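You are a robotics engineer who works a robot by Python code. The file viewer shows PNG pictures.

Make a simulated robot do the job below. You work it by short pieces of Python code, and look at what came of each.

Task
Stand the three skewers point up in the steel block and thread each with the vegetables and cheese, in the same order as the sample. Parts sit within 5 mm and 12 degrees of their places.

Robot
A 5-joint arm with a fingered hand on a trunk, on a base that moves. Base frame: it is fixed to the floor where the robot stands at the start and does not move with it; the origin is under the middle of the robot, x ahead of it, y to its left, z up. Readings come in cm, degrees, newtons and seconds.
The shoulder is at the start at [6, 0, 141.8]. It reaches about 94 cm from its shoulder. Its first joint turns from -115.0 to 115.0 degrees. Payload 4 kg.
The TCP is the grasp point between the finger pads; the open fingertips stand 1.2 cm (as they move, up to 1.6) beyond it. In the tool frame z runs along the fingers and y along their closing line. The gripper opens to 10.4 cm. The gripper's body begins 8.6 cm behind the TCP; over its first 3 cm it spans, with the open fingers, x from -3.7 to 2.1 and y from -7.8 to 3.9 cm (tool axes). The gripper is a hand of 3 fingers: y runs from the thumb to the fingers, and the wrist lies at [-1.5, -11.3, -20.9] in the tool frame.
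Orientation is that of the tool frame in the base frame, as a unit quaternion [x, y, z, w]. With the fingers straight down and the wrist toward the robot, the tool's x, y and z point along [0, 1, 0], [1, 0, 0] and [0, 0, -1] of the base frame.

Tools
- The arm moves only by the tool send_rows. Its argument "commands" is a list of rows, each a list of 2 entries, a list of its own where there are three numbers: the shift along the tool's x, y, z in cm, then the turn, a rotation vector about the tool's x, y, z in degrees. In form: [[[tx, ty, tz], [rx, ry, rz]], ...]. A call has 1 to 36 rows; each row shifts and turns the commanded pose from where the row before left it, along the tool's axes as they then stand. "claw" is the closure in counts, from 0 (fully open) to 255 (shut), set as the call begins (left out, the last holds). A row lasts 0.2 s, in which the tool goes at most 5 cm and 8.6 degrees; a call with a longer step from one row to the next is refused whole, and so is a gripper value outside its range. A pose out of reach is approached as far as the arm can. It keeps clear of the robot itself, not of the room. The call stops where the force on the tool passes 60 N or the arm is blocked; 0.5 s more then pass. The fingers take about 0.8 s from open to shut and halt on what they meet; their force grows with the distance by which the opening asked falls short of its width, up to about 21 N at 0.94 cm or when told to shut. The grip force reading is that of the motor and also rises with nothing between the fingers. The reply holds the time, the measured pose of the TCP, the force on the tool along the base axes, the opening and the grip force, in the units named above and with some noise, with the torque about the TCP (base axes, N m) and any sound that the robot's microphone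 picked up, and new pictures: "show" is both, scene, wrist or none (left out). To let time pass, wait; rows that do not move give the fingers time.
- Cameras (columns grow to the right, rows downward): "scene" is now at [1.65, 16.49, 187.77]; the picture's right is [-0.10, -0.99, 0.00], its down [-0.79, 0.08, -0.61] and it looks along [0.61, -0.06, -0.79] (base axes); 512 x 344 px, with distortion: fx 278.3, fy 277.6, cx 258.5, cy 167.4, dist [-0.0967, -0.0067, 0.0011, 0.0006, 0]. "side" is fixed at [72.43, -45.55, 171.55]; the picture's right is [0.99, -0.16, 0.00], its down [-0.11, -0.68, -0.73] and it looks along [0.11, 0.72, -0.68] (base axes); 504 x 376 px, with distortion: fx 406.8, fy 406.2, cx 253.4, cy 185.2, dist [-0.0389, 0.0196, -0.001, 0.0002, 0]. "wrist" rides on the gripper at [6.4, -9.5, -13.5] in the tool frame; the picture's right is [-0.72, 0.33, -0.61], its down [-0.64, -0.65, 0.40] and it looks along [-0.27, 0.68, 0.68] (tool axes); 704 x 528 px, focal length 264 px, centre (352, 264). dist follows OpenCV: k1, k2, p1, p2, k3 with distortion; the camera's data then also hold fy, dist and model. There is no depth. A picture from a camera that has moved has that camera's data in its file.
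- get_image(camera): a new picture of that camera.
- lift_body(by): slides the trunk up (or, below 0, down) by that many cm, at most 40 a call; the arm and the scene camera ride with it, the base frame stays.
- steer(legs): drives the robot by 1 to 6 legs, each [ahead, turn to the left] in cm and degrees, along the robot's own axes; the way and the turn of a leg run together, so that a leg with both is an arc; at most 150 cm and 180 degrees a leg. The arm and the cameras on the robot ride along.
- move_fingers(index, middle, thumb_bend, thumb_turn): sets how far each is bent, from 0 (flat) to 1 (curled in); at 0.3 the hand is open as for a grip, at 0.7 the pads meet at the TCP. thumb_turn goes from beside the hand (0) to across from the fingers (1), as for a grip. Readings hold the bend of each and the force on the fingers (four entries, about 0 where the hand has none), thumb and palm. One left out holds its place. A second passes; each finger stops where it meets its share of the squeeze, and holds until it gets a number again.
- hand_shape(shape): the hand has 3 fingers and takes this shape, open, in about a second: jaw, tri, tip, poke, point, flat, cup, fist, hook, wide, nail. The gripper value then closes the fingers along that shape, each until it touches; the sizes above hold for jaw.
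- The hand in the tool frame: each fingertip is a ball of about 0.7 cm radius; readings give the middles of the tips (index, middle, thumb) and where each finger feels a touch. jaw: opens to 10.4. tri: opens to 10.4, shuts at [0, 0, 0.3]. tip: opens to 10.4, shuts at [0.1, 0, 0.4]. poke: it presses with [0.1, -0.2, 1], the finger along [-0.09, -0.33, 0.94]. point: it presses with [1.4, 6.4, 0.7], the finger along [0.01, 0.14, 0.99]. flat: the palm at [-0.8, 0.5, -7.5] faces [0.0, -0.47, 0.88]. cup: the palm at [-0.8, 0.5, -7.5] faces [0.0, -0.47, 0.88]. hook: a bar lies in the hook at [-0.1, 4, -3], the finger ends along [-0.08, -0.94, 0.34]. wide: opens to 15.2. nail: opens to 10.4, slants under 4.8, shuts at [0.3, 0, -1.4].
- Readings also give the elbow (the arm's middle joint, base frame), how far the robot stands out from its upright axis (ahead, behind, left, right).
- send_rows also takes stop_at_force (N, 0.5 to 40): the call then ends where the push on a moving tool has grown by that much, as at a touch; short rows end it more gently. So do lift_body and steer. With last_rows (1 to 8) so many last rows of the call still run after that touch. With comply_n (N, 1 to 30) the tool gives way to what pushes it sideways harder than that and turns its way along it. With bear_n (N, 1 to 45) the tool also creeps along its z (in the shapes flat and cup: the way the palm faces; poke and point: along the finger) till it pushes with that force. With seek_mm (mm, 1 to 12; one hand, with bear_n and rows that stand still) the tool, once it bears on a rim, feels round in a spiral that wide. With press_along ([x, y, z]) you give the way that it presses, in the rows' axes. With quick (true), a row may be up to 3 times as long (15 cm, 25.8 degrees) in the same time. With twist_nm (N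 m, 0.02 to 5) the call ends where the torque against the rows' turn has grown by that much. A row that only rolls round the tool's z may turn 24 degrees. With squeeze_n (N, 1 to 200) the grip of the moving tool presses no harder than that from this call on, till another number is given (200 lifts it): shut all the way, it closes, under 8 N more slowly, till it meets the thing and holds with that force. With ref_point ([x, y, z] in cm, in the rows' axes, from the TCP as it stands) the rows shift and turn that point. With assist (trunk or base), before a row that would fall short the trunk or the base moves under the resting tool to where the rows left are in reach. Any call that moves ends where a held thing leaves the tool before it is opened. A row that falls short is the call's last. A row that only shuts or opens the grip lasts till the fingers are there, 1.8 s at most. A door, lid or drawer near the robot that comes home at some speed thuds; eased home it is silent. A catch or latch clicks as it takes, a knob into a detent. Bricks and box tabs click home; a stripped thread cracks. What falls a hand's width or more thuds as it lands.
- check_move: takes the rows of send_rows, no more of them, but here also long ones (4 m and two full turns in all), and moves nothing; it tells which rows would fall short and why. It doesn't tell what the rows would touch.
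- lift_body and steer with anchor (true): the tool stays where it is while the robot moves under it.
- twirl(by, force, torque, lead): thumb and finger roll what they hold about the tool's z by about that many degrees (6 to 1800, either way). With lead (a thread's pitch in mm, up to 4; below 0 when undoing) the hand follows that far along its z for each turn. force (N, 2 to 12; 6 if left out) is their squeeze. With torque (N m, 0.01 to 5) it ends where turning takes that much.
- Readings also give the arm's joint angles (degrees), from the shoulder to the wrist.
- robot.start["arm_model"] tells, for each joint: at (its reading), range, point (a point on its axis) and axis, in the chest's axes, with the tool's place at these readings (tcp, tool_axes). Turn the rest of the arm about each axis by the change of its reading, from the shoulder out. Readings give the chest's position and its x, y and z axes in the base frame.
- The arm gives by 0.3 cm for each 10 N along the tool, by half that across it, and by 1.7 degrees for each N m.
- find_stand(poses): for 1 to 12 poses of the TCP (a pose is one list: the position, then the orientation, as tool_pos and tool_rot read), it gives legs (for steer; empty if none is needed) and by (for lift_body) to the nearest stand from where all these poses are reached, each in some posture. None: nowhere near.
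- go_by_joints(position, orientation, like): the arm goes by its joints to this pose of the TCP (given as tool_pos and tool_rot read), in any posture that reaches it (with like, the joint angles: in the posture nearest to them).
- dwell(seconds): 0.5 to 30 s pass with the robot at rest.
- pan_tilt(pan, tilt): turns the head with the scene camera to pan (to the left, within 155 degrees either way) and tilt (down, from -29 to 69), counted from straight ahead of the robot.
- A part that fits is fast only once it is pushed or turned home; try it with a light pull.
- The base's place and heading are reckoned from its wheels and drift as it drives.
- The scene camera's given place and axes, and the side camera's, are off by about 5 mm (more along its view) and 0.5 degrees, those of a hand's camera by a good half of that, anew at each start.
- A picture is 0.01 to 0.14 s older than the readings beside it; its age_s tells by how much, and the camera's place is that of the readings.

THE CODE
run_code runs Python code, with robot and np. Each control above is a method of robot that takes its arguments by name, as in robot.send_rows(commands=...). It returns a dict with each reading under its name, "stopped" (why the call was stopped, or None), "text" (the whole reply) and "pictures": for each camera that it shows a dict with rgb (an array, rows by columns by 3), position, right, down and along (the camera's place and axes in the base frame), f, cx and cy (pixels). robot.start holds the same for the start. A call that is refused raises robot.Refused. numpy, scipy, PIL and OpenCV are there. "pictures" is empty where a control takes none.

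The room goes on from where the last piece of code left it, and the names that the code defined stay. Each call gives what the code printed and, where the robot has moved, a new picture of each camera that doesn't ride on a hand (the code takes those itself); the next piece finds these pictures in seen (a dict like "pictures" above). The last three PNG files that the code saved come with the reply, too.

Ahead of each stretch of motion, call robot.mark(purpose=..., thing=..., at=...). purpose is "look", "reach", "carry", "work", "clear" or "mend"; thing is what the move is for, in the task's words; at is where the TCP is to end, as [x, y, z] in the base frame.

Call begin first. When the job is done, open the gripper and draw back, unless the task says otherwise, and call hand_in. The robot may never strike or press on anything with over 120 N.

Request:
begin()

```text
The code runs in /workdir/runs/start0.
t: 0.0
tool_pos: [30.96, -13.8, 95.5]
tool_rot: [0.858, 0.452, 0.135, 0.203]
ft_force: [0.2, -1.0, 0.4]
torque: [-0.02, 0.01, -0.02]
finger_gap: 10.36
finger_force: 0.1
shape: jaw
bend: [0.3, 0.3, 0.3, 0.97]
finger forces: [0.0, 0.0, 0.0, 0.0, 0.0, 0.0]
fingertips: [[0.56, 5.78, 0.29], [-1.09, 5.99, 0.39], [0.02, -5.88, 0.21]]
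joint angles: [32.4, 96.5, 0.0, 133.4, 0.0, -115.2, 3.0]
elbow: [34.02, -17.63, 134.15]
trunk travel left (down, up): [-93.1, 5.9]
robot x, y, heading: [-0.01, -0.01, 0.0]
stands out: [42.5, 28.6, 32.6, 32.6]
chest position: [0.06, -0.07, 141.87]
chest axes: [[1.0, 0.0, 0.0], [0.0, 1.0, 0.0], [0.0, 0.0, 1.0]]
head pan, tilt: [-5.9, 52.4]
at 0 s; pictures: scene, side
```

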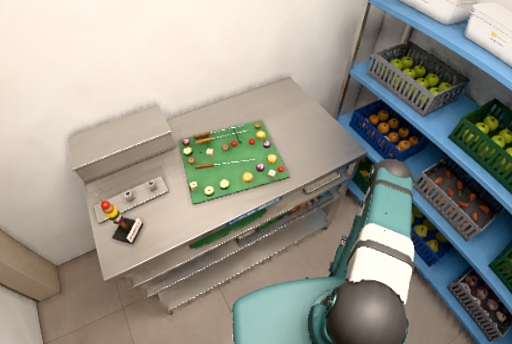

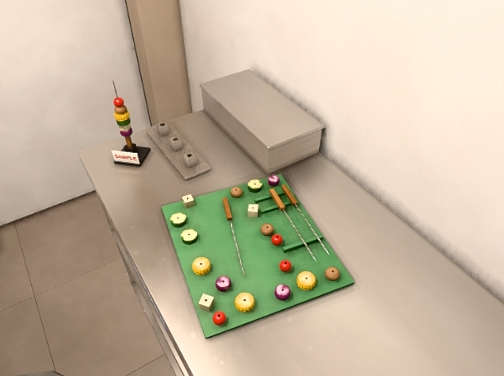

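```python
import cv2, json
from PIL import Image
print(robot.start.keys())
print({k:v for k,v in robot.start.items() if k not in ('pictures','text')})
P=robot.start['pictures']
for k,p in P.items():
    print(k,{a:b for a,b in p.items() if a!='rgb'})
def crop(p,box,s,name):
    im=Image.fromarray(p['rgb'] if isinstance(p,dict) else p).crop(box)
    im=im.resize((im.width*s,im.height*s),Image.BICUBIC); im.save(name)
crop(P['side'],(140,150,370,350),5,'a.png')
crop(P['side'],(80,60,230,200),7,'b.png')
crop(P['scene'],(70,100,310,260),5,'c.png')
```

```text
dict_keys(['stopped', 'text', 't', 'tool_pos', 'tool_rot', 'ft_force', 'torque', 'finger_gap', 'finger_force', 'shape', 'bend', 'finger forces', 'fingertips', 'joint angles', 'elbow', 'trunk travel left (down, up)', 'robot x, y, heading', 'stands out', 'chest position', 'chest axes', 'head pan, tilt', 'pictures', 'arm_model'])
{'stopped': None, 't': 0.0, 'tool_pos': [30.96, -13.8, 95.5], 'tool_rot': [0.858, 0.452, 0.135, 0.203], 'ft_force': [0.2, -1.0, 0.4], 'torque': [-0.02, 0.01, -0.02], 'finger_gap': 10.36, 'finger_force': 0.1, 'shape': 'jaw', 'bend': [0.3, 0.3, 0.3, 0.97], 'finger forces': [0.0, 0.0, 0.0, 0.0, 0.0, 0.0], 'fingertips': [[0.56, 5.78, 0.29], [-1.09, 5.99, 0.39], [0.02, -5.88, 0.21]], 'joint angles': [32.4, 96.5, 0.0, 133.4, 0.0, -115.2, 3.0], 'elbow': [34.02, -17.63, 134.15], 'trunk travel left (down, up)': [-93.1, 5.9], 'robot x, y, heading': [-0.01, -0.01, 0.0], 'stands out': [42.5, 28.6, 32.6, 32.6], 'chest position': [0.06, -0.07, 141.87], 'chest axes': [[1.0, 0.0, 0.0], [0.0, 1.0, 0.0], [0.0, 0.0, 1.0]], 'head pan, tilt': [-5.9, 52.4], 'arm_model': {'at': [32.37, 96.53, 0.0, 133.39, 0.0, -115.17, 2.96], 'range': [[-112.0, 112.0], [-18.0, 155.0], [0.0, 0.0], [2.0, 147.0], [0.0, 0.0], [-115.0, 115.0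], [-172.0, 172.0]], 'point': [[6.0, 0.0, -9.99], [6.0, 0.0, 0.01], [14.54, -5.42, -1.15], [34.11, -17.83, -7.57], [28.81, -14.47, -17.73], [13.23, -4.59, -33.26], [18.6, -7.99, -36.19]], 'axis': [[0.0, 0.0, -1.0], [0.5354, 0.8446, 0.0], [0.0, 0.0, 0.0], [0.5354, 0.8446, 0.0], [0.0, 0.0, 0.0], [0.5354, 0.8446, 0.0], [0.7669, -0.4862, -0.4188]], 'slides': [False, False, False, False, False, False, False], 'tcp': [30.97, -13.83, -46.25], 'tool_axes': [[0.553, 0.8319, 0.0469], [0.7216, -0.5063, 0.4722], [0.4166, -0.2273, -0.8802]]}}
scene {'position': array([  1.65,  16.49, 187.77]), 'right': array([-0.1033, -0.9946,  0.    ]), 'down': array([-0.7883,  0.0819, -0.6098]), 'along': array([ 0.6066, -0.063 , -0.7925]), 'f': 278.3, 'cx': 258.5, 'cy': 167.4, 'fy': 277.6, 'dist': array([-0.0967, -0.0067,  0.0011,  0.0006,  0.    ]), 'model': 'radial', 'age_s': 0.04}
wrist {'position': array([ 22.02,  -0.51, 103.24]), 'right': array([-0.4174, -0.6238,  0.6607]), 'down': array([-0.6572, -0.2949, -0.6937]), 'along': array([ 0.6276, -0.7237, -0.2868]), 'f': 264.1, 'cx': 352.0, 'cy': 264.0, 'age_s': 0.053}
side {'position': array([ 72.43, -45.55, 171.55]), 'right': array([ 0.9875, -0.1574,  0.    ]), 'down': array([-0.1077, -0.6754, -0.7295]), 'along': array([ 0.1148,  0.7205, -0.6839]), 'f': 406.8, 'cx': 253.4, 'cy': 185.2, 'fy': 406.2, 'dist': array([-0.0389,  0.0196, -0.001 ,  0.0002,  0.    ]), 'model': 'radial', 'age_s': 0.069}
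at 0 s; pictures: a.png, b.png, c.png
```

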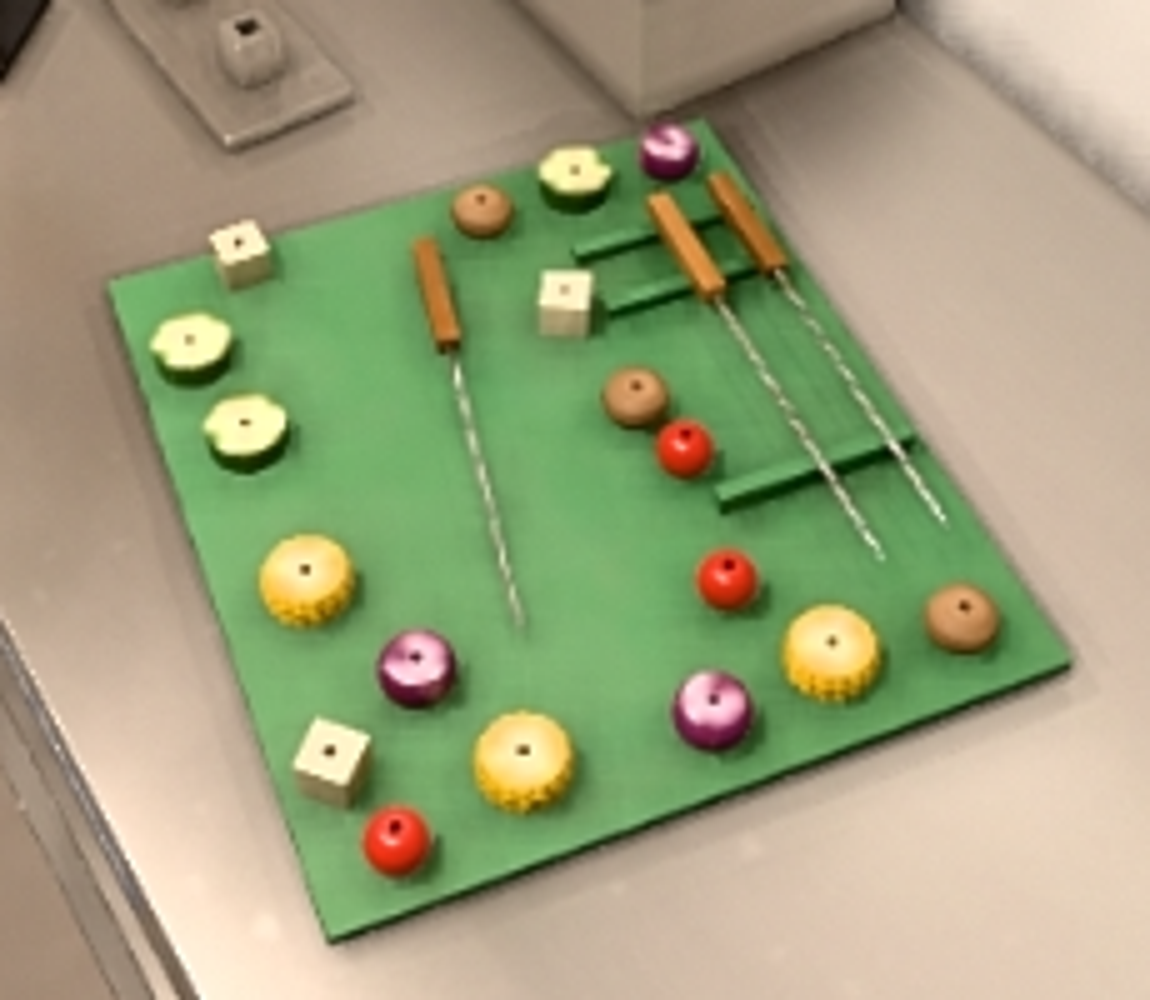

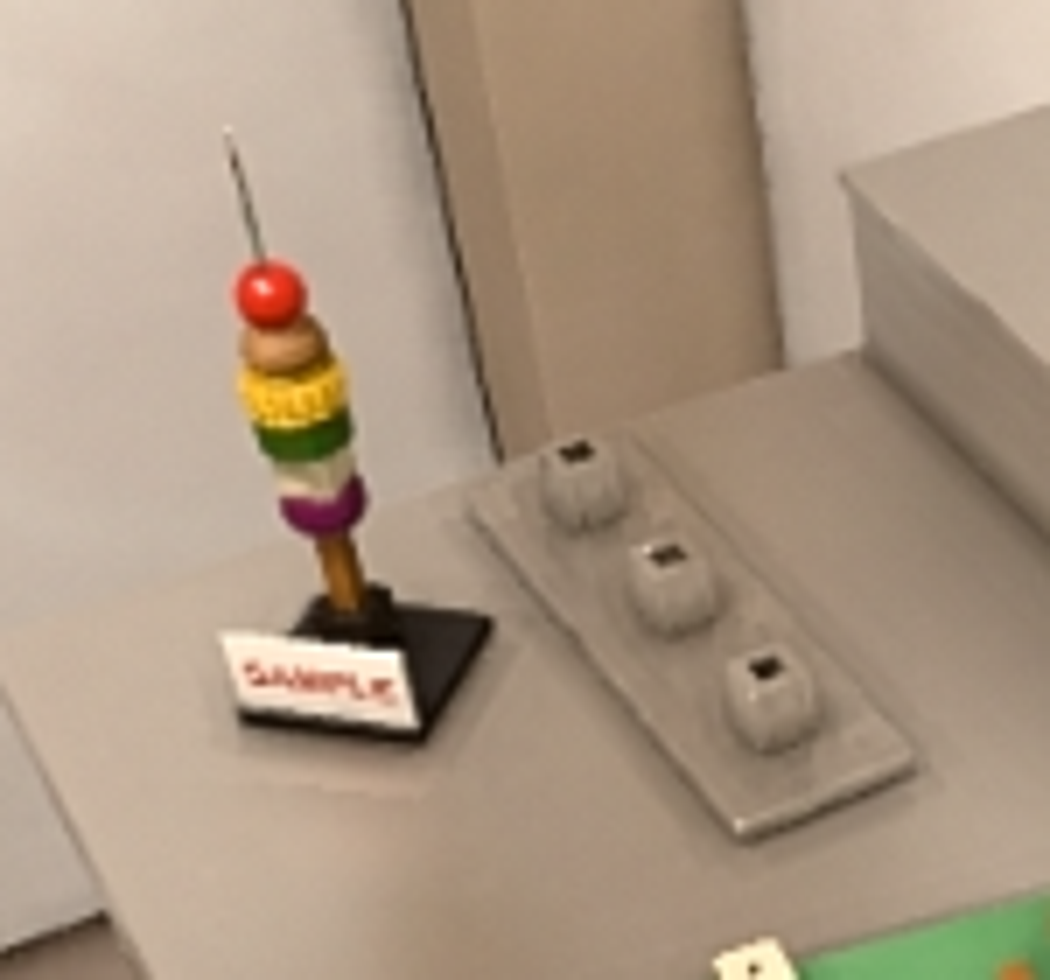

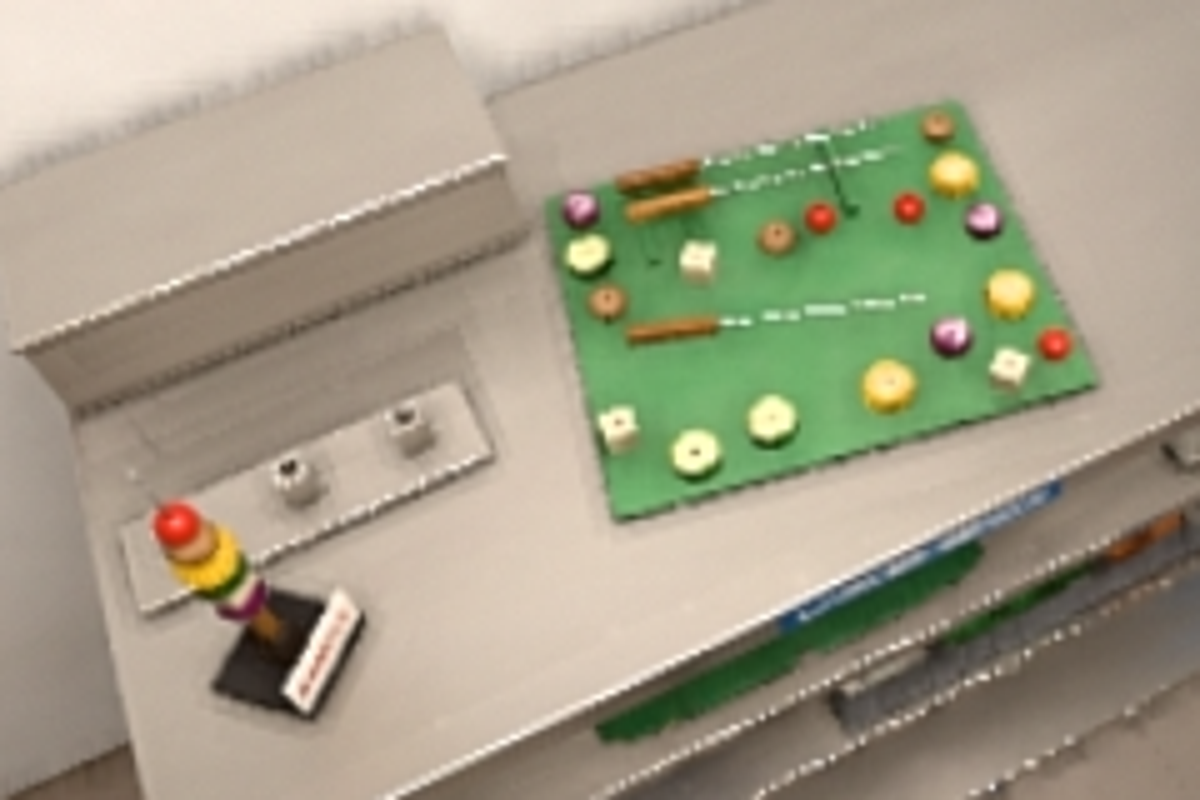

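```python
from scipy.spatial.transform import Rotation as Rot
from scipy.optimize import least_squares
np.set_printoptions(precision=2,suppress=True,linewidth=160)
def KD(p):
    K=np.array([[p['f'],0,p['cx']],[0,p.get('fy',p['f']),p['cy']],[0,0,1.]])
    return K,np.array(p.get('dist',np.zeros(5)),float)
def RC(p):
    M=np.array([p['right'],p['down'],p['along']],float)
    u,s,vt=np.linalg.svd(M); return u@vt
def ray(p,uv):
    K,D=KD(p)
    x=cv2.undistortPointsIter(np.array([[uv]],float),K,D,None,None,(3,50,1e-9))[0,0]
    d=RC(p).T@np.array([x[0],x[1],1.]); return np.array(p['position'],float),d/np.linalg.norm(d)
def proj(p,X):
    K,D=KD(p); X=np.atleast_2d(np.array(X,float))
    Y=(X-p['position'])@RC(p).T
    uv=cv2.projectPoints(Y.reshape(-1,1,3),np.zeros(3),np.zeros(3),K,D)[0][:,0]
    return uv if len(uv)>1 else uv[0]
def onz(p,uv,z):
    o,d=ray(p,uv); return o+d*(z-o[2])/d[2]
def tri(obs):
    A=np.zeros((3,3));b=np.zeros(3);rs=[]
    for p,uv in obs:
        o,d=ray(p,uv);M=np.eye(3)-np.outer(d,d);A+=M;b+=M@o;rs.append((o,M))
    X=np.linalg.solve(A,b)
    return X,[round(float(np.linalg.norm(M@(X-o))),2) for o,M in rs]
def avg(cam,n=8):
    ims=[]
    for i in range(n):
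        r=robot.get_image(camera=cam); p=r['pictures'][cam]; ims.append(p['rgb'].astype(float))
    q=dict(p); q['rgb']=np.clip(np.mean(ims,0)+.5,0,255).astype(np.uint8); q['f32']=np.mean(ims,0); return q
def A(x,y): return ((x+.5)/5-.5+140,(y+.5)/5-.5+150)
def B(x,y): return ((x+.5)/7-.5+80,(y+.5)/7-.5+60)
def C(x,y): return ((x+.5)/5-.5+70,(y+.5)/5-.5+100)
S0,D0=P['scene'],P['side']
pairs={'b_nl':(A(110,285),C(615,517)),'b_nr':(A(332,938),C(1098,383)),'b_fr':(A(1070,660),C(955,101)),'b_fl':(A(703,120),C(548,203)),
'ch1':(A(238,243),C(617,422)),'ch2':(A(564,290),C(698,256)),'ch3':(A(329,750),C(1010,364)),
'zu1':(A(190,341),C(695,452)),'zu2':(A(245,423),C(771,418)),'zu3':(A(575,171),C(587,252)),
'co1':(A(305,569),C(889,382)),'co2':(A(523,749),C(1011,290)),'co3':(A(832,641),C(955,171)),
'on1':(A(415,657),C(951,333)),'on2':(A(713,699),C(984,216)),'on3':(A(668,143),C(580,206)),
'mu1':(A(481,200),C(606,299)),'mu2':(A(636,386),C(776,235)),'mu3':(A(964,607),C(938,124)),
'to1':(A(395,826),C(1056,340)),'to2':(A(686,434),C(821,214)),'to3':(A(729,565),C(909,204)),
'h1a':(A(425,241),C(629,333)),'h1b':(A(448,342),C(716,323)),'t1':(A(522,628),C(928,297)),
'h2a':(A(658,197),C(629,211)),'h2b':(A(712,288),C(708,194)),'t2':(A(883,560),C(900,151)),
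'h3a':(A(719,176),C(618,182)),'h3b':(A(773,262),C(697,166)),'t3':(A(946,525),C(880,123)),
'so1':(B(765,668),C(403,411)),'so2':(B(667,555),C(289,468)),'stom':(B(270,294),C(177,524)),'stip':(B(227,130),C(133,473)),
'pl_nr':(B(738,826),C(492,452)),'pl_fr':(B(915,758),C(455,383)),'pl_nl':(B(470,505),C(143,610)),
'box_nr':(A(640,115),C(528,236))}
W={}
for k,(a,c) in pairs.items():
    X,e=tri([(D0,a),(S0,c)]);W[k]=X;print(k,X,e)
print(robot.get_image(camera='wrist')['text'])
Image.fromarray(P['wrist']['rgb']).save('a.png')
```

```text
b_nl [60.07 36.53 90.25] [0.92, 0.92]
b_nr [69.3  -4.22 90.72] [0.58, 0.58]
b_fr [104.49   4.1   91.23] [1.03, 1.03]
b_fl [95.37 44.45 90.67] [0.84, 0.84]
ch1 [67.47 36.12 92.89] [0.97, 0.97]
ch2 [84.62 29.49 93.23] [1.0, 1.0]
ch3 [70.03  3.29 93.3 ] [0.75, 0.75]
zu1 [64.55 29.85 92.04] [0.87, 0.87]
zu2 [67.2  23.55 92.21] [0.85, 0.85]
zu3 [86.89 39.73 92.32] [1.08, 1.08]
co1 [69.61 13.57 92.69] [0.77, 0.77]
co2 [78.36  2.15 92.99] [0.68, 0.68]
co3 [93.14  5.48 93.12] [0.79, 0.79]
on1 [74.24  7.85 92.73] [0.76, 0.76]
on2 [87.17  3.41 93.06] [0.82, 0.82]
on3 [92.48 40.69 92.73] [0.98, 0.98]
mu1 [81.13 37.77 92.53] [0.92, 0.92]
mu2 [87.2  22.57 92.57] [0.83, 0.83]
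mu3 [99.73  6.42 93.  ] [0.83, 0.83]
to1 [72.41 -0.87 93.19] [0.58, 0.58]
to2 [88.9  18.39 93.21] [0.72, 0.72]
to3 [89.32 10.22 93.23] [0.71, 0.71]
h1a [77.69 35.74 91.77] [0.91, 0.91]
h1b [78.12 28.11 91.62] [0.94, 0.94]
t1 [79.35  9.39 91.62] [0.74, 0.74]
h2a [90.98 35.97 93.07] [1.0, 1.0]
h2b [92.55 28.68 92.9 ] [0.98, 0.98]
t2 [97.06 10.3  92.2 ] [0.96, 0.96]
h3a [94.75 37.13 93.12] [1.04, 1.04]
h3b [96.12 29.74 93.19] [0.93, 0.93]
t3 [100.71  11.86  92.41] [1.14, 1.14]
so1 [68.92 53.39 94.53] [1.22, 1.22]
so2 [64.68 62.47 94.19] [0.96, 0.96]
stom [ 50.35  61.68 109.77] [0.89, 0.89]
stip [ 50.09  61.5  117.  ] [0.5, 0.5]
pl_nr [66.98 46.99 90.86] [0.89, 0.89]
pl_fr [74.84 51.07 90.27] [0.98, 0.98]
pl_nl [54.8  74.16 90.06] [1.18, 1.18]
box_nr [91.85 46.21 90.05] [0.85, 0.85]
taken
at 0 s; pictures: a.png
```

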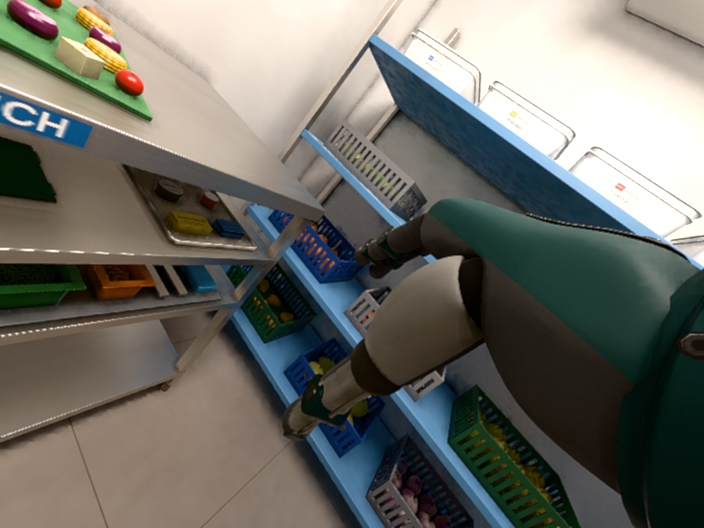

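```python
S1=avg('scene',10); D1=avg('side',10)
crop(S1,(0,0,512,344),3,'a.png')
crop(D1,(70,50,340,220),6,'b.png')
for n,uv in dict(fl=(105,278),fr=(367,152),br=(290,77),bl=(70,160)).items(): print(n,onz(S0,uv,90))
for n,uv in dict(door=(58,295),door2=(38,303),door3=(45,340),leg=(170,311),wall=(95,248),shelf=(470,340)).items(): print(n,onz(S0,uv,0))
AM=robot.start['arm_model']
JI=[0,1,3,5,6]
ax=[np.array(AM['axis'][i])/np.linalg.norm(AM['axis'][i]) for i in JI]; pt=[np.array(AM['point'][i]) for i in JI]; q0=np.array([AM['at'][i] for i in JI]); rng=np.array([AM['range'][i] for i in JI])
R0=Rot.from_matrix(np.array(AM['tool_axes']).T).as_matrix(); p0=np.array(AM['tcp'])
def fk(q,pts=False):
    R=np.eye(3);t=np.zeros(3);J=[]
    for a,p,d in zip(ax,pt,np.array(q)-q0):
        J.append(R@p+t)
        Ri=Rot.from_rotvec(a*np.radians(d)).as_matrix()
        t=t+R@(p-Ri@p);R=R@Ri
    return (R@p0+t,R@R0,J) if pts else (R@p0+t,R@R0)
for q in ([0,90,0,0,0],[0,0,0,0,0],[0,90,90,0,0]):
    p,R,J=fk(q,True);print(q,p,R.T,np.array(J),sep='\n')
print(R0.T@ax[4],R0.T@(pt[3]-p0),R0.T@(pt[4]-p0))
```

```text
fl [33.   67.78 90.  ]
fr [ 80.35 -43.01  90.  ]
br [142.98 -17.23  90.  ]
bl [90.35 97.96 90.  ]
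door [ 51.31 147.36   0.  ]
door2 [ 45.77 161.83   0.  ]
door3 [ 21.7  150.96   0.  ]
leg [38.  68.5  0. ]
wall [ 84.3  126.99   0.  ]
shelf [  -5.5  -117.13    0.  ]
[0, 90, 0, 0, 0]
[98.93  1.51 -3.53]
[[ 0.   1.   0. ]
 [ 0.6 -0.   0.8]
 [ 0.8 -0.  -0.6]]
[[ 6.    0.   -9.99]
 [ 6.    0.    0.01]
 [39.93 -0.01 -3.74]
 [75.39 -0.01  0.  ]
 [82.39 -0.    0.  ]]
[0, 0, 0, 0, 0]
[ 9.54  1.51 92.94]
[[-0.   1.   0. ]
 [-0.8 -0.   0.6]
 [ 0.6 -0.   0.8]]
[[ 6.    0.   -9.99]
 [ 6.    0.    0.01]
 [ 9.75 -0.01 33.94]
 [ 6.01 -0.01 69.4 ]
 [ 6.01 -0.   76.4 ]]
[0, 90, 90, 0, 0]
[ 40.14   1.51 -62.73]
[[ 0.   1.  -0. ]
 [ 0.8 -0.  -0.6]
 [-0.6  0.  -0.8]]
[[  6.     0.    -9.99]
 [  6.     0.     0.01]
 [ 39.93  -0.01  -3.74]
 [ 43.67  -0.01 -39.19]
 [ 43.67  -0.   -46.19]]
[-0.   0.6  0.8] [ -1.51 -11.34 -20.92] [ -1.51  -7.13 -15.34]
at 0 s; pictures: a.png, b.png
```

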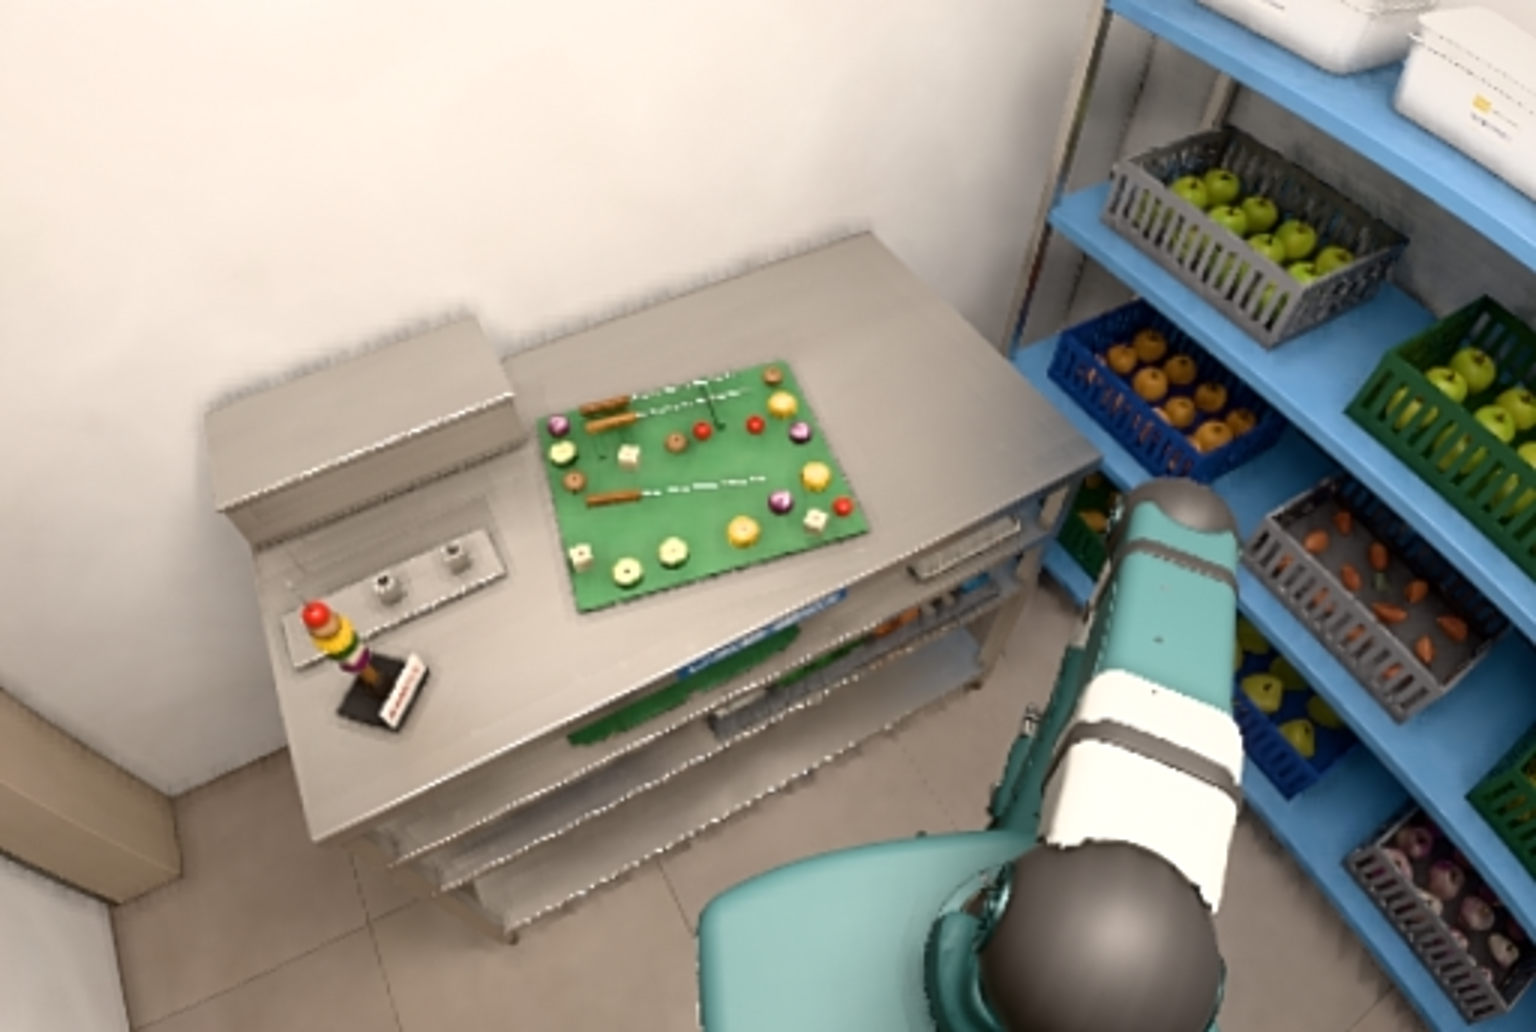

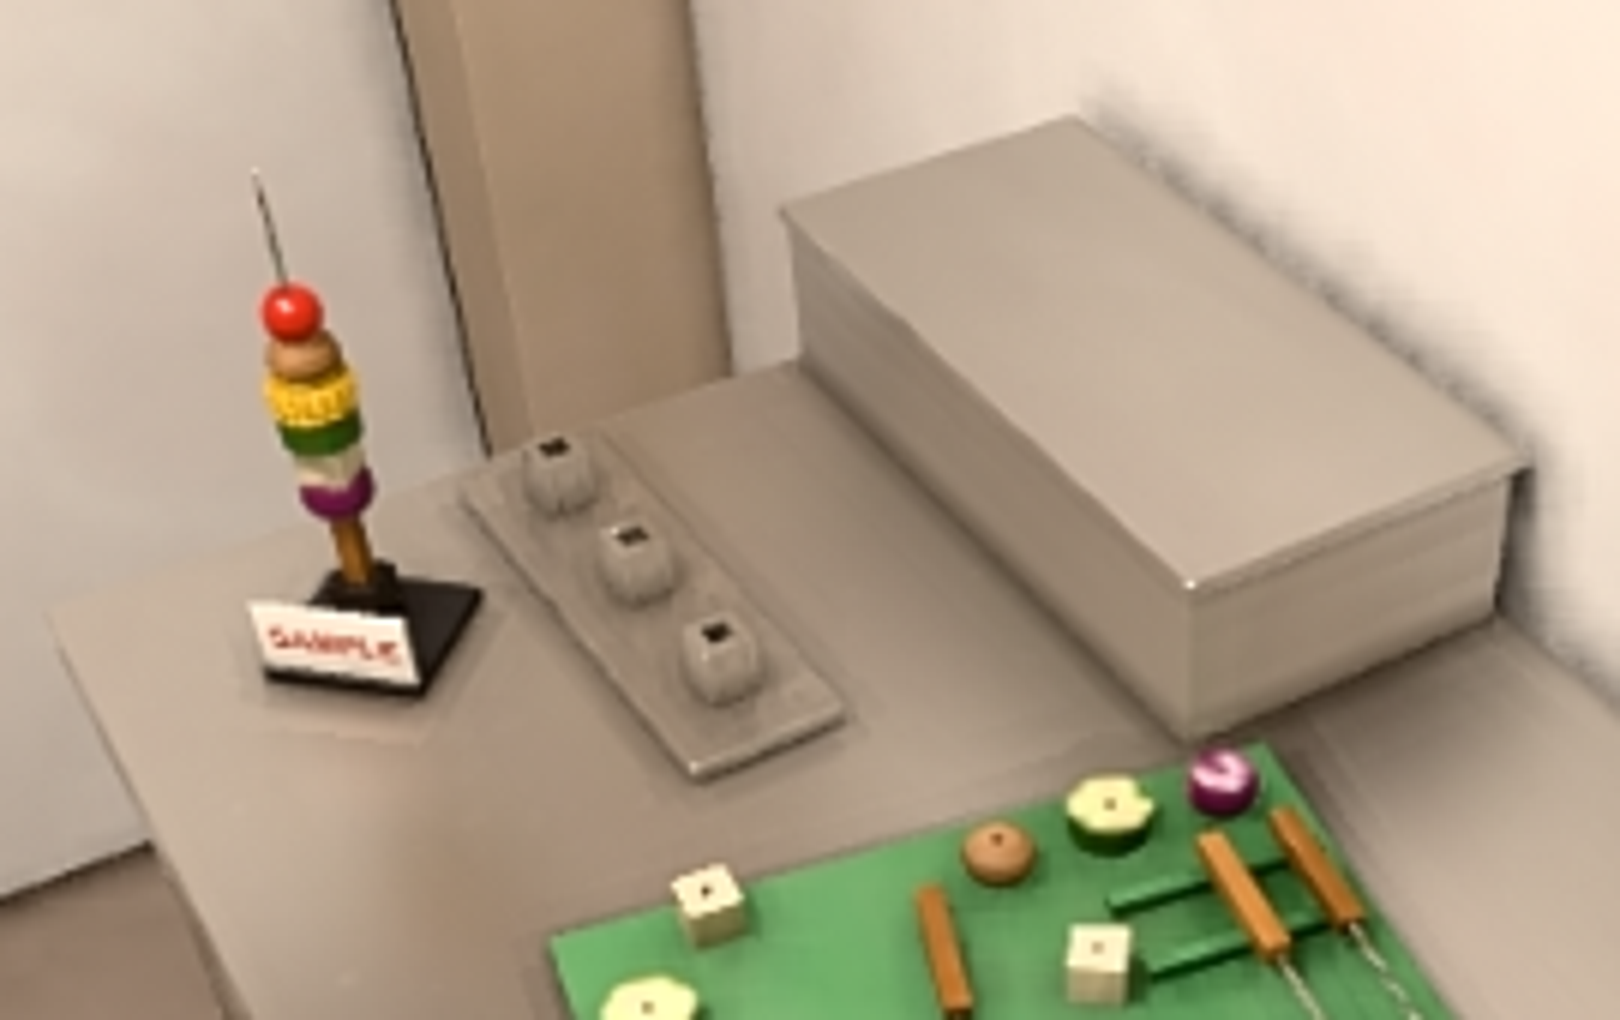

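```python
O=np.array([64.7,62.5]);TA=np.radians(23.5);U=np.array([np.cos(TA),np.sin(TA)]);V=np.array([-np.sin(TA),np.cos(TA)])
def tb(X): d=np.array(X)[:2]-O; return np.array([d@U,d@V])
def bt(u,v): return O+u*U+v*V
for uv in ((0,223),(95,190)): print(onz(D0,uv,0),tb(onz(D0,uv,0)))
for k in W: print(k,tb(W[k]),end='; ')
robot.mark(purpose='look',thing='floor beside the steel block',at=[31,-13.8,95.5])
r=robot.pan_tilt(pan=55,tilt=52)
S2=avg('scene',8)
crop(S2,(0,0,512,344),3,'a.png')
print({a:b for a,b in S2.items() if a not in('rgb','f32')})
```

```text
[-45.75 126.65   0.  ] [-75.71 102.87]
[  4.76 146.13   0.  ] [-21.62 100.59]
b_nl [-14.6  -21.97]; b_nr [-22.39 -63.02]; b_fr [ 13.21 -69.42]; b_fl [ 20.93 -28.79]; ch1 [ -7.98 -25.3 ]; ch2 [  5.1  -38.21]; ch3 [-18.72 -56.42]; zu1 [-13.16 -29.88]; zu2 [-13.24 -36.72]; zu3 [ 11.27 -29.73]; co1 [-15.01 -46.83]; co2 [-11.54 -60.79]; co3 [  3.35 -63.63]; on1 [-13.04 -53.92]; on2 [ -2.96 -63.15]; on3 [ 16.78 -31.07]; mu1 [  5.2  -29.23]; mu2 [  4.71 -45.59]; mu3 [  9.76 -65.4 ]; to1 [-18.2  -61.19]; to2 [  4.61 -50.1 ]; to3 [  1.73 -57.76]; h1a [  1.24 -29.72]; h1b [ -1.4  -36.88]; t1 [ -7.74 -54.55]; h2a [ 13.52 -34.81]; h2b [ 12.05 -42.12]; t2 [  8.86 -60.78]; h3a [ 17.44 -35.25]; h3b [ 15.75 -42.57]; t3 [ 12.83 -60.8 ]; so1 [  0.24 -10.04]; so2 [-0.03 -0.02]; stom [-13.48   4.97]; stip [-13.8    4.91]; pl_nr [ -4.1  -15.13]; pl_fr [  4.74 -14.53]; pl_nl [-4.43 14.64]; box_nr [ 18.4  -25.77]; {'position': array([ -1.57,  23.62, 187.81]), 'right': array([ 0.82, -0.57,  0.  ]), 'down': array([-0.45, -0.65, -0.61]), 'along': array([ 0.35,  0.5 , -0.79]), 'f': 278.3, 'cx': 258.5, 'cy': 167.4, 'fy': 277.6, 'dist': array([-0.1 , -0.01,  0.  ,  0.  ,  0.  ]), 'model': 'radial', 'age_s': 0.024}
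at 2 s; pictures: scene, side, a.png
```

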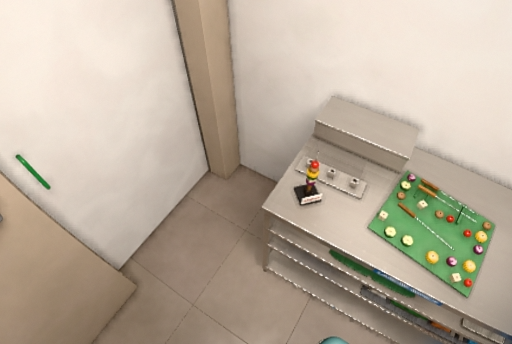

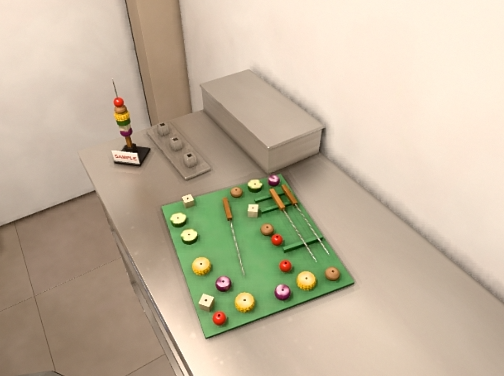

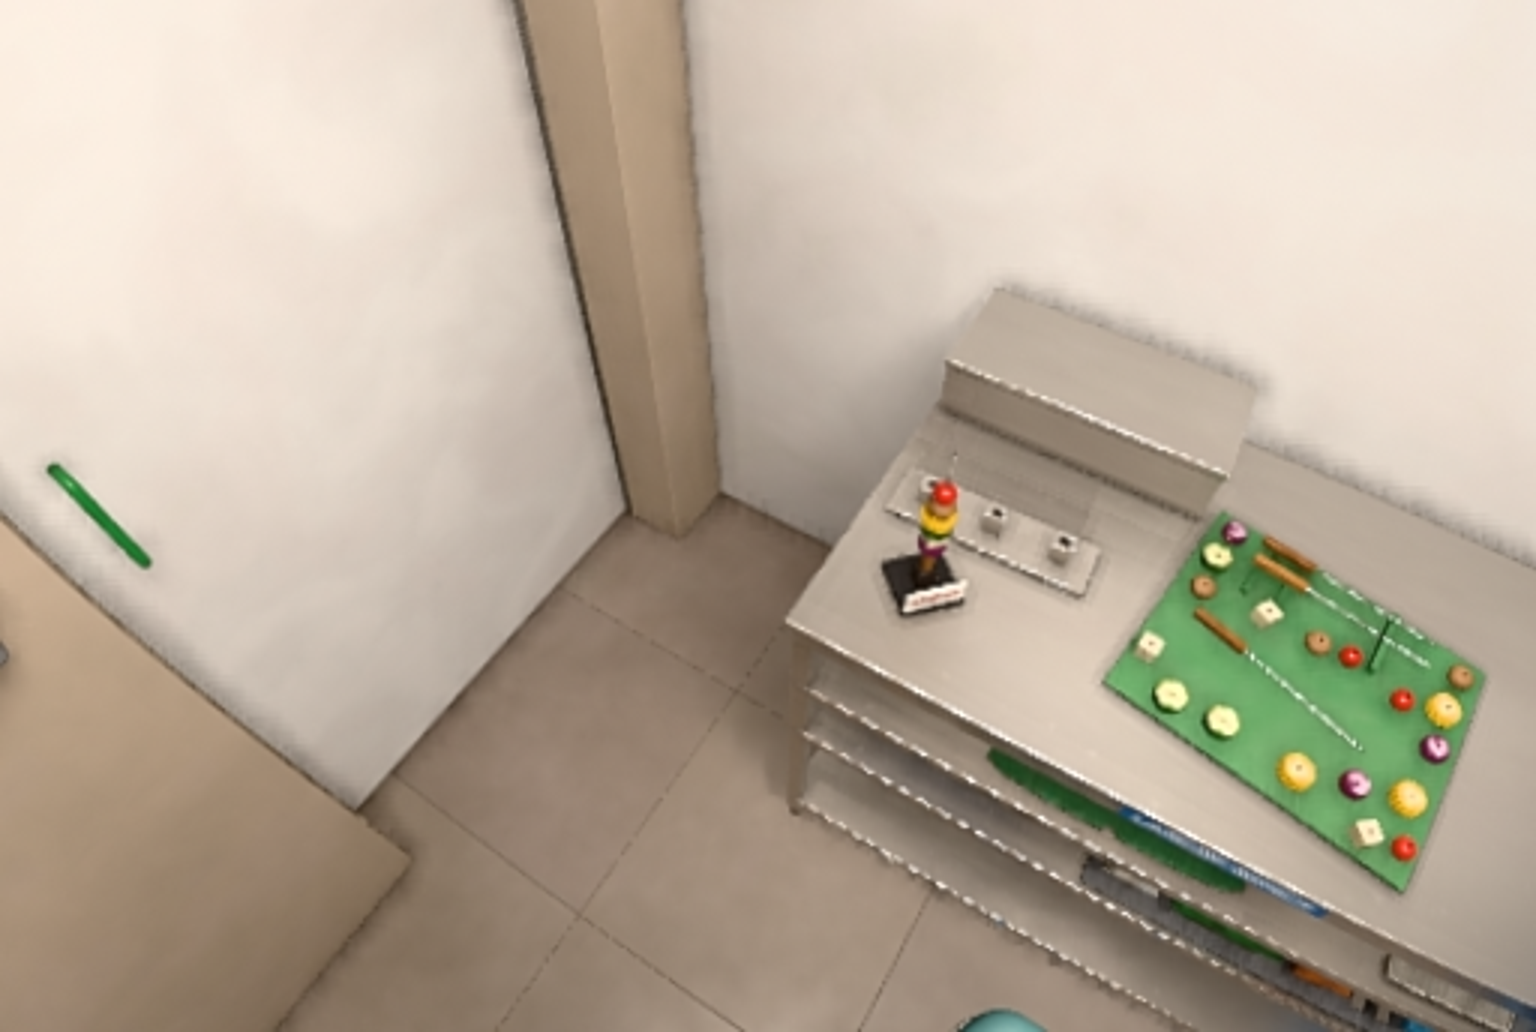

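```python
for n,uv in dict(d1=(628,512),d2=(678,538),d3=(721,492),w1=(358,806),w2=(408,858),w3=(280,1030),leg=(795,815)).items():
    print(n,tb(onz(S2,((uv[0]+.5)/3-.5,(uv[1]+.5)/3-.5),0)))
print(tb(onz(S2,(788/3,620/3),90)), tb(onz(S2,(148/3,563/3),100)))
def Rhand(hdeg,th,side):
    # h: azimuth of the lean of the fingers; th: tilt from straight down; side +1: x up, -1: x down
    h=np.array([np.cos(np.radians(hdeg)),np.sin(np.radians(hdeg)),0]);k=np.array([0,0,1.])
    z=h*np.sin(np.radians(th))-k*np.cos(np.radians(th)); y=np.cross(h,k)*side
    return np.column_stack([np.cross(y,z),y,z])
WR=np.array([-1.51,-11.34,-20.92]);RA=R0.T@ax[4]
def line(p,R,us=(-54,-56,-60)):
    w=p+R@WR;a=R@RA;az=np.degrees(np.arctan2(a[1],a[0]))-23.5
    wt=tb(w);return az,wt,w[2],[(u,round(wt[1]+(u-wt[0])*np.tan(np.radians(az)),1),round((wt[0]-u)/np.cos(np.radians(az)),1)) for u in us]
for k in '123':
    a,b,t=W['h'+k+'a'],W['h'+k+'b'],W['t'+k];d=a-t;h=np.degrees(np.arctan2(d[1],d[0]));g=b+d/np.linalg.norm(d)*1.5
    for th in (10,20,30): print(k,th,round(h,1),line(g,Rhand(h,th,1),(-56,)))
for s,v in (('so1',-10),('so2',0),('so3',10)):
    for th in (10,20,30): print(s,th,line(np.r_[bt(0,v),96.5],Rhand(25,90-th,-1),(-56,)))
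for th in (10,20,30): print('so3 left',th,line(np.r_[bt(0,10),96.5],Rhand(-65,90-th,-1),(-36,-40,-45,-50)))
```

```text
d1 [ 23.52 101.58]
d2 [23.6  84.15]
d3 [43.39 83.12]
w1 [-77.25 103.05]
w2 [-79.06  84.63]
w3 [-120.86   82.31]
leg [-24.81  17.59]
[-27.61  18.73] [-71.13  93.24]
1 10 93.6 (np.float64(-6.917939709020821), array([-13.3 , -36.43]), np.float64(111.9678072328883), [(-56, np.float64(-31.2), np.float64(43.0))])
1 20 93.6 (np.float64(4.518413254581358), array([-14.48, -39.68]), np.float64(110.76975699856942), [(-56, np.float64(-43.0), np.float64(41.7))])
1 30 93.6 (np.float64(13.67203634327258), array([-15.56, -42.68]), np.float64(108.99008923532043), [(-56, np.float64(-52.5), np.float64(41.6))])
2 10 103.3 (np.float64(2.7876364969733736), array([  0.25, -43.67]), np.float64(113.28918315148931), [(-56, np.float64(-46.4), np.float64(56.3))])
2 20 103.3 (np.float64(14.223989460575552), array([ -0.36, -47.07]), np.float64(112.09113291717043), [(-56, np.float64(-61.2), np.float64(57.4))])
2 30 103.3 (np.float64(23.37761254926677), array([ -0.93, -50.22]), np.float64(110.31146515392143), [(-56, np.float64(-74.0), np.float64(60.0))])
3 10 103.3 (np.float64(2.741388548895017), array([  3.95, -44.11]), np.float64(113.57422487664351), [(-56, np.float64(-47.0), np.float64(60.0))])
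3 20 103.3 (np.float64(14.1777415124972), array([  3.33, -47.51]), np.float64(112.37617464232463), [(-56, np.float64(-62.5), np.float64(61.2))])
3 30 103.3 (np.float64(23.33136460118842), array([  2.76, -50.66]), np.float64(110.59650687907563), [(-56, np.float64(-76.0), np.float64(64.0))])
so1 10 (np.float64(38.92062272602643), array([-20.04, -21.87]), np.float64(101.61977958384063), [(-56, np.float64(-50.9), np.float64(46.2))])
so1 20 (np.float64(40.224692092974756), array([-18.84, -21.84]), np.float64(105.0739972557597), [(-56, np.float64(-53.3), np.float64(48.7))])
so1 30 (np.float64(42.5253394777487), array([-17.06, -21.79]), np.float64(108.2676983597145), [(-56, np.float64(-57.5), np.float64(52.8))])
so2 10 (np.float64(38.92062272602643), array([-20.04, -11.87]), np.float64(101.61977958384063), [(-56, np.float64(-40.9), np.float64(46.2))])
so2 20 (np.float64(40.224692092974756), array([-18.84, -11.84]), np.float64(105.0739972557597), [(-56, np.float64(-43.3), np.float64(48.7))])
so2 30 (np.float64(42.5253394777487), array([-17.06, -11.79]), np.float64(108.2676983597145), [(-56, np.float64(-47.5), np.float64(52.8))])
so3 10 (np.float64(38.92062272602643), array([-20.04,  -1.87]), np.float64(101.61977958384063), [(-56, np.float64(-30.9), np.float64(46.2))])
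so3 20 (np.float64(40.224692092974756), array([-18.84,  -1.84]), np.float64(105.0739972557597), [(-56, np.float64(-33.3), np.float64(48.7))])
so3 30 (np.float64(42.5253394777487), array([-17.06,  -1.79]), np.float64(108.2676983597145), [(-56, np.float64(-37.5), np.float64(52.8))])
so3 left 10 (np.float64(-51.07937727397357), array([-11.87,  30.04]), np.float64(101.61977958384063), [(-36, np.float64(59.9), np.float64(38.4)), (-40, np.float64(64.9), np.float64(44.8)), (-45, np.float64(71.1), np.float64(52.7)), (-50, np.float64(77.3), np.float64(60.7))])
so3 left 20 (np.float64(-49.77530790702524), array([-11.84,  28.84]), np.float64(105.0739972557597), [(-36, np.float64(57.4), np.float64(37.4)), (-40, np.float64(62.1), np.float64(43.6)), (-45, np.float64(68.0), np.float64(51.4)), (-50, np.float64(74.0), np.float64(59.1))])
so3 left 30 (np.float64(-47.47466052225129), array([-11.79,  27.06]), np.float64(108.2676983597145), [(-36, np.float64(53.5), np.float64(35.8)), (-40, np.float64(57.8), np.float64(41.7)), (-45, np.float64(63.3), np.float64(49.1)), (-50, np.float64(68.7), np.float64(56.5))])
at 2 s; pictures: none, as the robot has not moved
```

```python
from scipy.optimize import brentq
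from scipy.interpolate import PchipInterpolator
ST={'r':r}
LOG=[]
def upd(r):
    ST['r']=r; LOG.append({k:v for k,v in r.items() if k not in('pictures',)}); return r
def cur():
    r=ST['r']; return np.array(r['tool_pos'],float),Rot.from_quat(r['tool_rot']).as_matrix()
def chest():
    r=ST['r']; x,y,h=r['robot x, y, heading']; c=np.array(r['chest position'],float); return np.array([x,y,c[2]]),h
def shoulder(ch=None):
    c,h=ch or chest(); return c+6*np.array([np.cos(np.radians(h)),np.sin(np.radians(h)),0])
def Rz(d): return Rot.from_euler('z',d,degrees=True).as_matrix()
def wrap(a): return (a+180)%360-180
def gvec(th,ph=0):
    # 'up' in the tool frame: th>0 leans with tool x up, ph>0 lifts the finger side
    t,p=np.radians(th),np.radians(ph); return np.array([np.sin(t)*np.cos(p),np.sin(p),-np.cos(t)*np.cos(p)])
def gang(R):
    g=R[2]; return np.degrees(np.arctan2(g[0],-g[2])),np.degrees(np.arcsin(g[1]))
def orient(p,th,ph=0,ch=None):
    g=gvec(th,ph); a=RA-g*(RA@g); a/=np.linalg.norm(a)
    Rb=np.array([a,np.cross(g,a),g])          # roll axis towards +x
    w=Rb@WR; d=np.array(p)[:2]-shoulder(ch)[:2]
    az=np.degrees(np.arctan2(d[1],d[0])+np.arcsin(w[1]/np.linalg.norm(d)))
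    return Rz(az)@Rb
def ik(p,R,ch=None):
    c,h=ch or chest(); s=shoulder((c,h)); w=p+R@WR-s; a=R@RA
    az=np.degrees(np.arctan2(a[1],a[0])); rr=w[:2]@a[:2]/np.linalg.norm(a[:2]); D=np.hypot(rr,w[2])
    L1,L2=np.hypot(33.93,3.75),np.hypot(35.46,3.75);o1,o2=np.degrees(np.arctan2(3.75,33.93)),np.degrees(np.arctan2(3.75,35.46))
    ce=(D*D-L1*L1-L2*L2)/(2*L1*L2)
    if ce>1: return None,D
    e=np.degrees(np.arccos(ce)); b=np.degrees(np.arctan2(rr,w[2])-np.arctan2(L2*np.sin(np.radians(e)),L1+L2*ce))
    q2=b-o1;q3=e+o1+o2;q4=np.degrees(np.arccos(a[2]))-q2-q3
    q=np.array([-wrap(az-h),q2,q3,q4,0.]);Rm=Rz(h)@fk(q)[1]
    q[4]=np.degrees(Rot.from_matrix(Rm.T@R).as_rotvec()@RA)
    return q,D
def okq(q,m=1): return q is not None and (q>rng[:,0]+m).all() and (q<rng[:,1]-m).all()
def torows(poses,start=None):
    p,R=start or cur(); rows=[]
    for p2,R2 in poses:
        rows.append([[round(float(x),4) for x in R.T@(p2-p)],[round(float(x),4) for x in Rot.from_matrix(R.T@R2).as_rotvec(degrees=True)]]);p,R=p2,R2
    return rows
def plan(wps,v=3.5,w=6.5,ease=True,nmin=2):
    # wps: [x,y,z,th,ph]; a smooth curve through them, in poses the five joints can take
    p,R=cur(); X=np.array([np.r_[p,gang(R)]]+[np.r_[np.array(a,float),np.zeros(5-len(a))] for a in wps])
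    d=np.maximum(np.linalg.norm(np.diff(X[:,:3],axis=0),axis=1)/v,np.linalg.norm(np.diff(X[:,3:],axis=0),axis=1)/w)+1e-4
    s=np.r_[0,np.cumsum(d)];f=PchipInterpolator(s,X);ss=np.linspace(0,s[-1],160);Y=f(ss)
    Rs=[orient(y[:3],y[3],y[4]) for y in Y]
    dd=[max(np.linalg.norm(Y[i+1,:3]-Y[i,:3])/v,np.degrees(Rot.from_matrix(Rs[i].T@Rs[i+1]).magnitude())/w) for i in range(len(Y)-1)]
    L=np.r_[0,np.cumsum(dd)]
    n=nmin
    while True:
        wt=np.ones(n)
        if ease: wt=np.minimum(1,np.minimum((np.arange(n)+1)/2.5,(n-np.arange(n))/3.))
        if wt.sum()>=L[-1]: break
        n+=1
    Z=f(np.interp(np.cumsum(wt)/wt.sum()*L[-1],L,ss))
    return [(z[:3],orient(z[:3],z[3],z[4])) for z in Z]
def rep(r=None):
    r=r or ST['r'];p,R=cur()
    print('t',r['t'],'pos',p,'ang',np.array(gang(R)),'F',r['ft_force'],'gap',r['finger_gap'],'gf',r['finger_force'],'ff',r['finger forces'],'stop',r['stopped'])
def go(wps,v=3.5,w=6.5,ease=True,nmin=2,quiet=False,**kw):
    ps=plan(wps,v,w,ease,nmin)
    for p,R in ps:
        q,D=ik(p,R); assert okq(q,0),('out of reach',p,q,D)
    rows=torows(ps)
    for i in range(0,len(rows),36):
        r=upd(robot.send_rows(commands=rows[i:i+36],**kw))
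        if r['stopped']: break
    if not quiet: rep()
    return r
def save(p,name,s=2):
    crop(p,(0,0,p['rgb'].shape[1],p['rgb'].shape[0]),s,name)
p,R=cur();print(ik(p,R),gang(R),Rot.from_matrix(R.T@orient(p,*gang(R))).as_rotvec(degrees=True))
tgt=[39,-16,103.5,20,0]
ps=plan([tgt]);print(len(ps),ik(*ps[-1]))
print(robot.check_move(commands=torows(ps))['text'])
robot.mark(purpose='reach',thing='skewer',at=tgt[:3])
r=go([tgt],claw=180);print(r['text'])
w=avg('wrist',4);save(w,'a.png')
```

```text
(array([  32.47,   96.59,  133.3 , -115.02,    3.04]), np.float64(34.418550851540616)) (np.float64(3.1280697282053636), np.float64(28.06247875831601)) [ 0.01  0.07 -0.13]
8 (array([ 30.73,  56.52, 141.98, -59.86,  31.16]), np.float64(29.730881512978108))
every row is in reach
fingertips at the last pose, as now bent (base frame): [[42.9, -20.4, 103.5], [41.6, -21.3, 102.8], [35.7, -11.1, 103.4]]
t 3.8 pos [ 38.94 -16.03 103.62] ang [19.89  0.13] F [0.5, 0.2, -0.4] gap 2.94 gf 0.1 ff [0.0, 0.0, 0.0, 0.1, 0.0, 0.1] stop None
t: 3.8
tool_pos: [38.94, -16.03, 103.62]
tool_rot: [0.939, 0.297, 0.165, -0.051]
ft_force: [0.5, 0.2, -0.4]
torque: [0.03, 0.04, 0.0]
finger_gap: 2.94
finger_force: 0.1
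shape: jaw
bend: [0.58, 0.58, 0.58, 1.0]
finger forces: [0.0, 0.0, 0.0, 0.1, 0.0, 0.1]
fingertips: [[0.57, 2.22, 0.44], [-1.12, 2.22, 0.36], [-0.01, -2.32, 0.32]]
joint angles: [30.6, 56.3, 0.0, 142.1, 0.0, -59.8, 30.9]
elbow: [32.27, -15.65, 157.62]
joints allow a turn about the tool's z of: [0.0, 0.0]
trunk travel left (down, up): [-93.1, 5.9]
robot x, y, heading: [-0.01, -0.01, 0.0]
stands out: [42.3, 28.6, 32.6, 32.6]
chest position: [0.06, -0.07, 141.87]
chest axes: [[1.0, 0.0, 0.0], [0.0, 1.0, 0.0], [0.0, 0.0, 1.0]]
head pan, tilt: [55.1, 52.1]
at 4 s; pictures: scene, side, a.png
```

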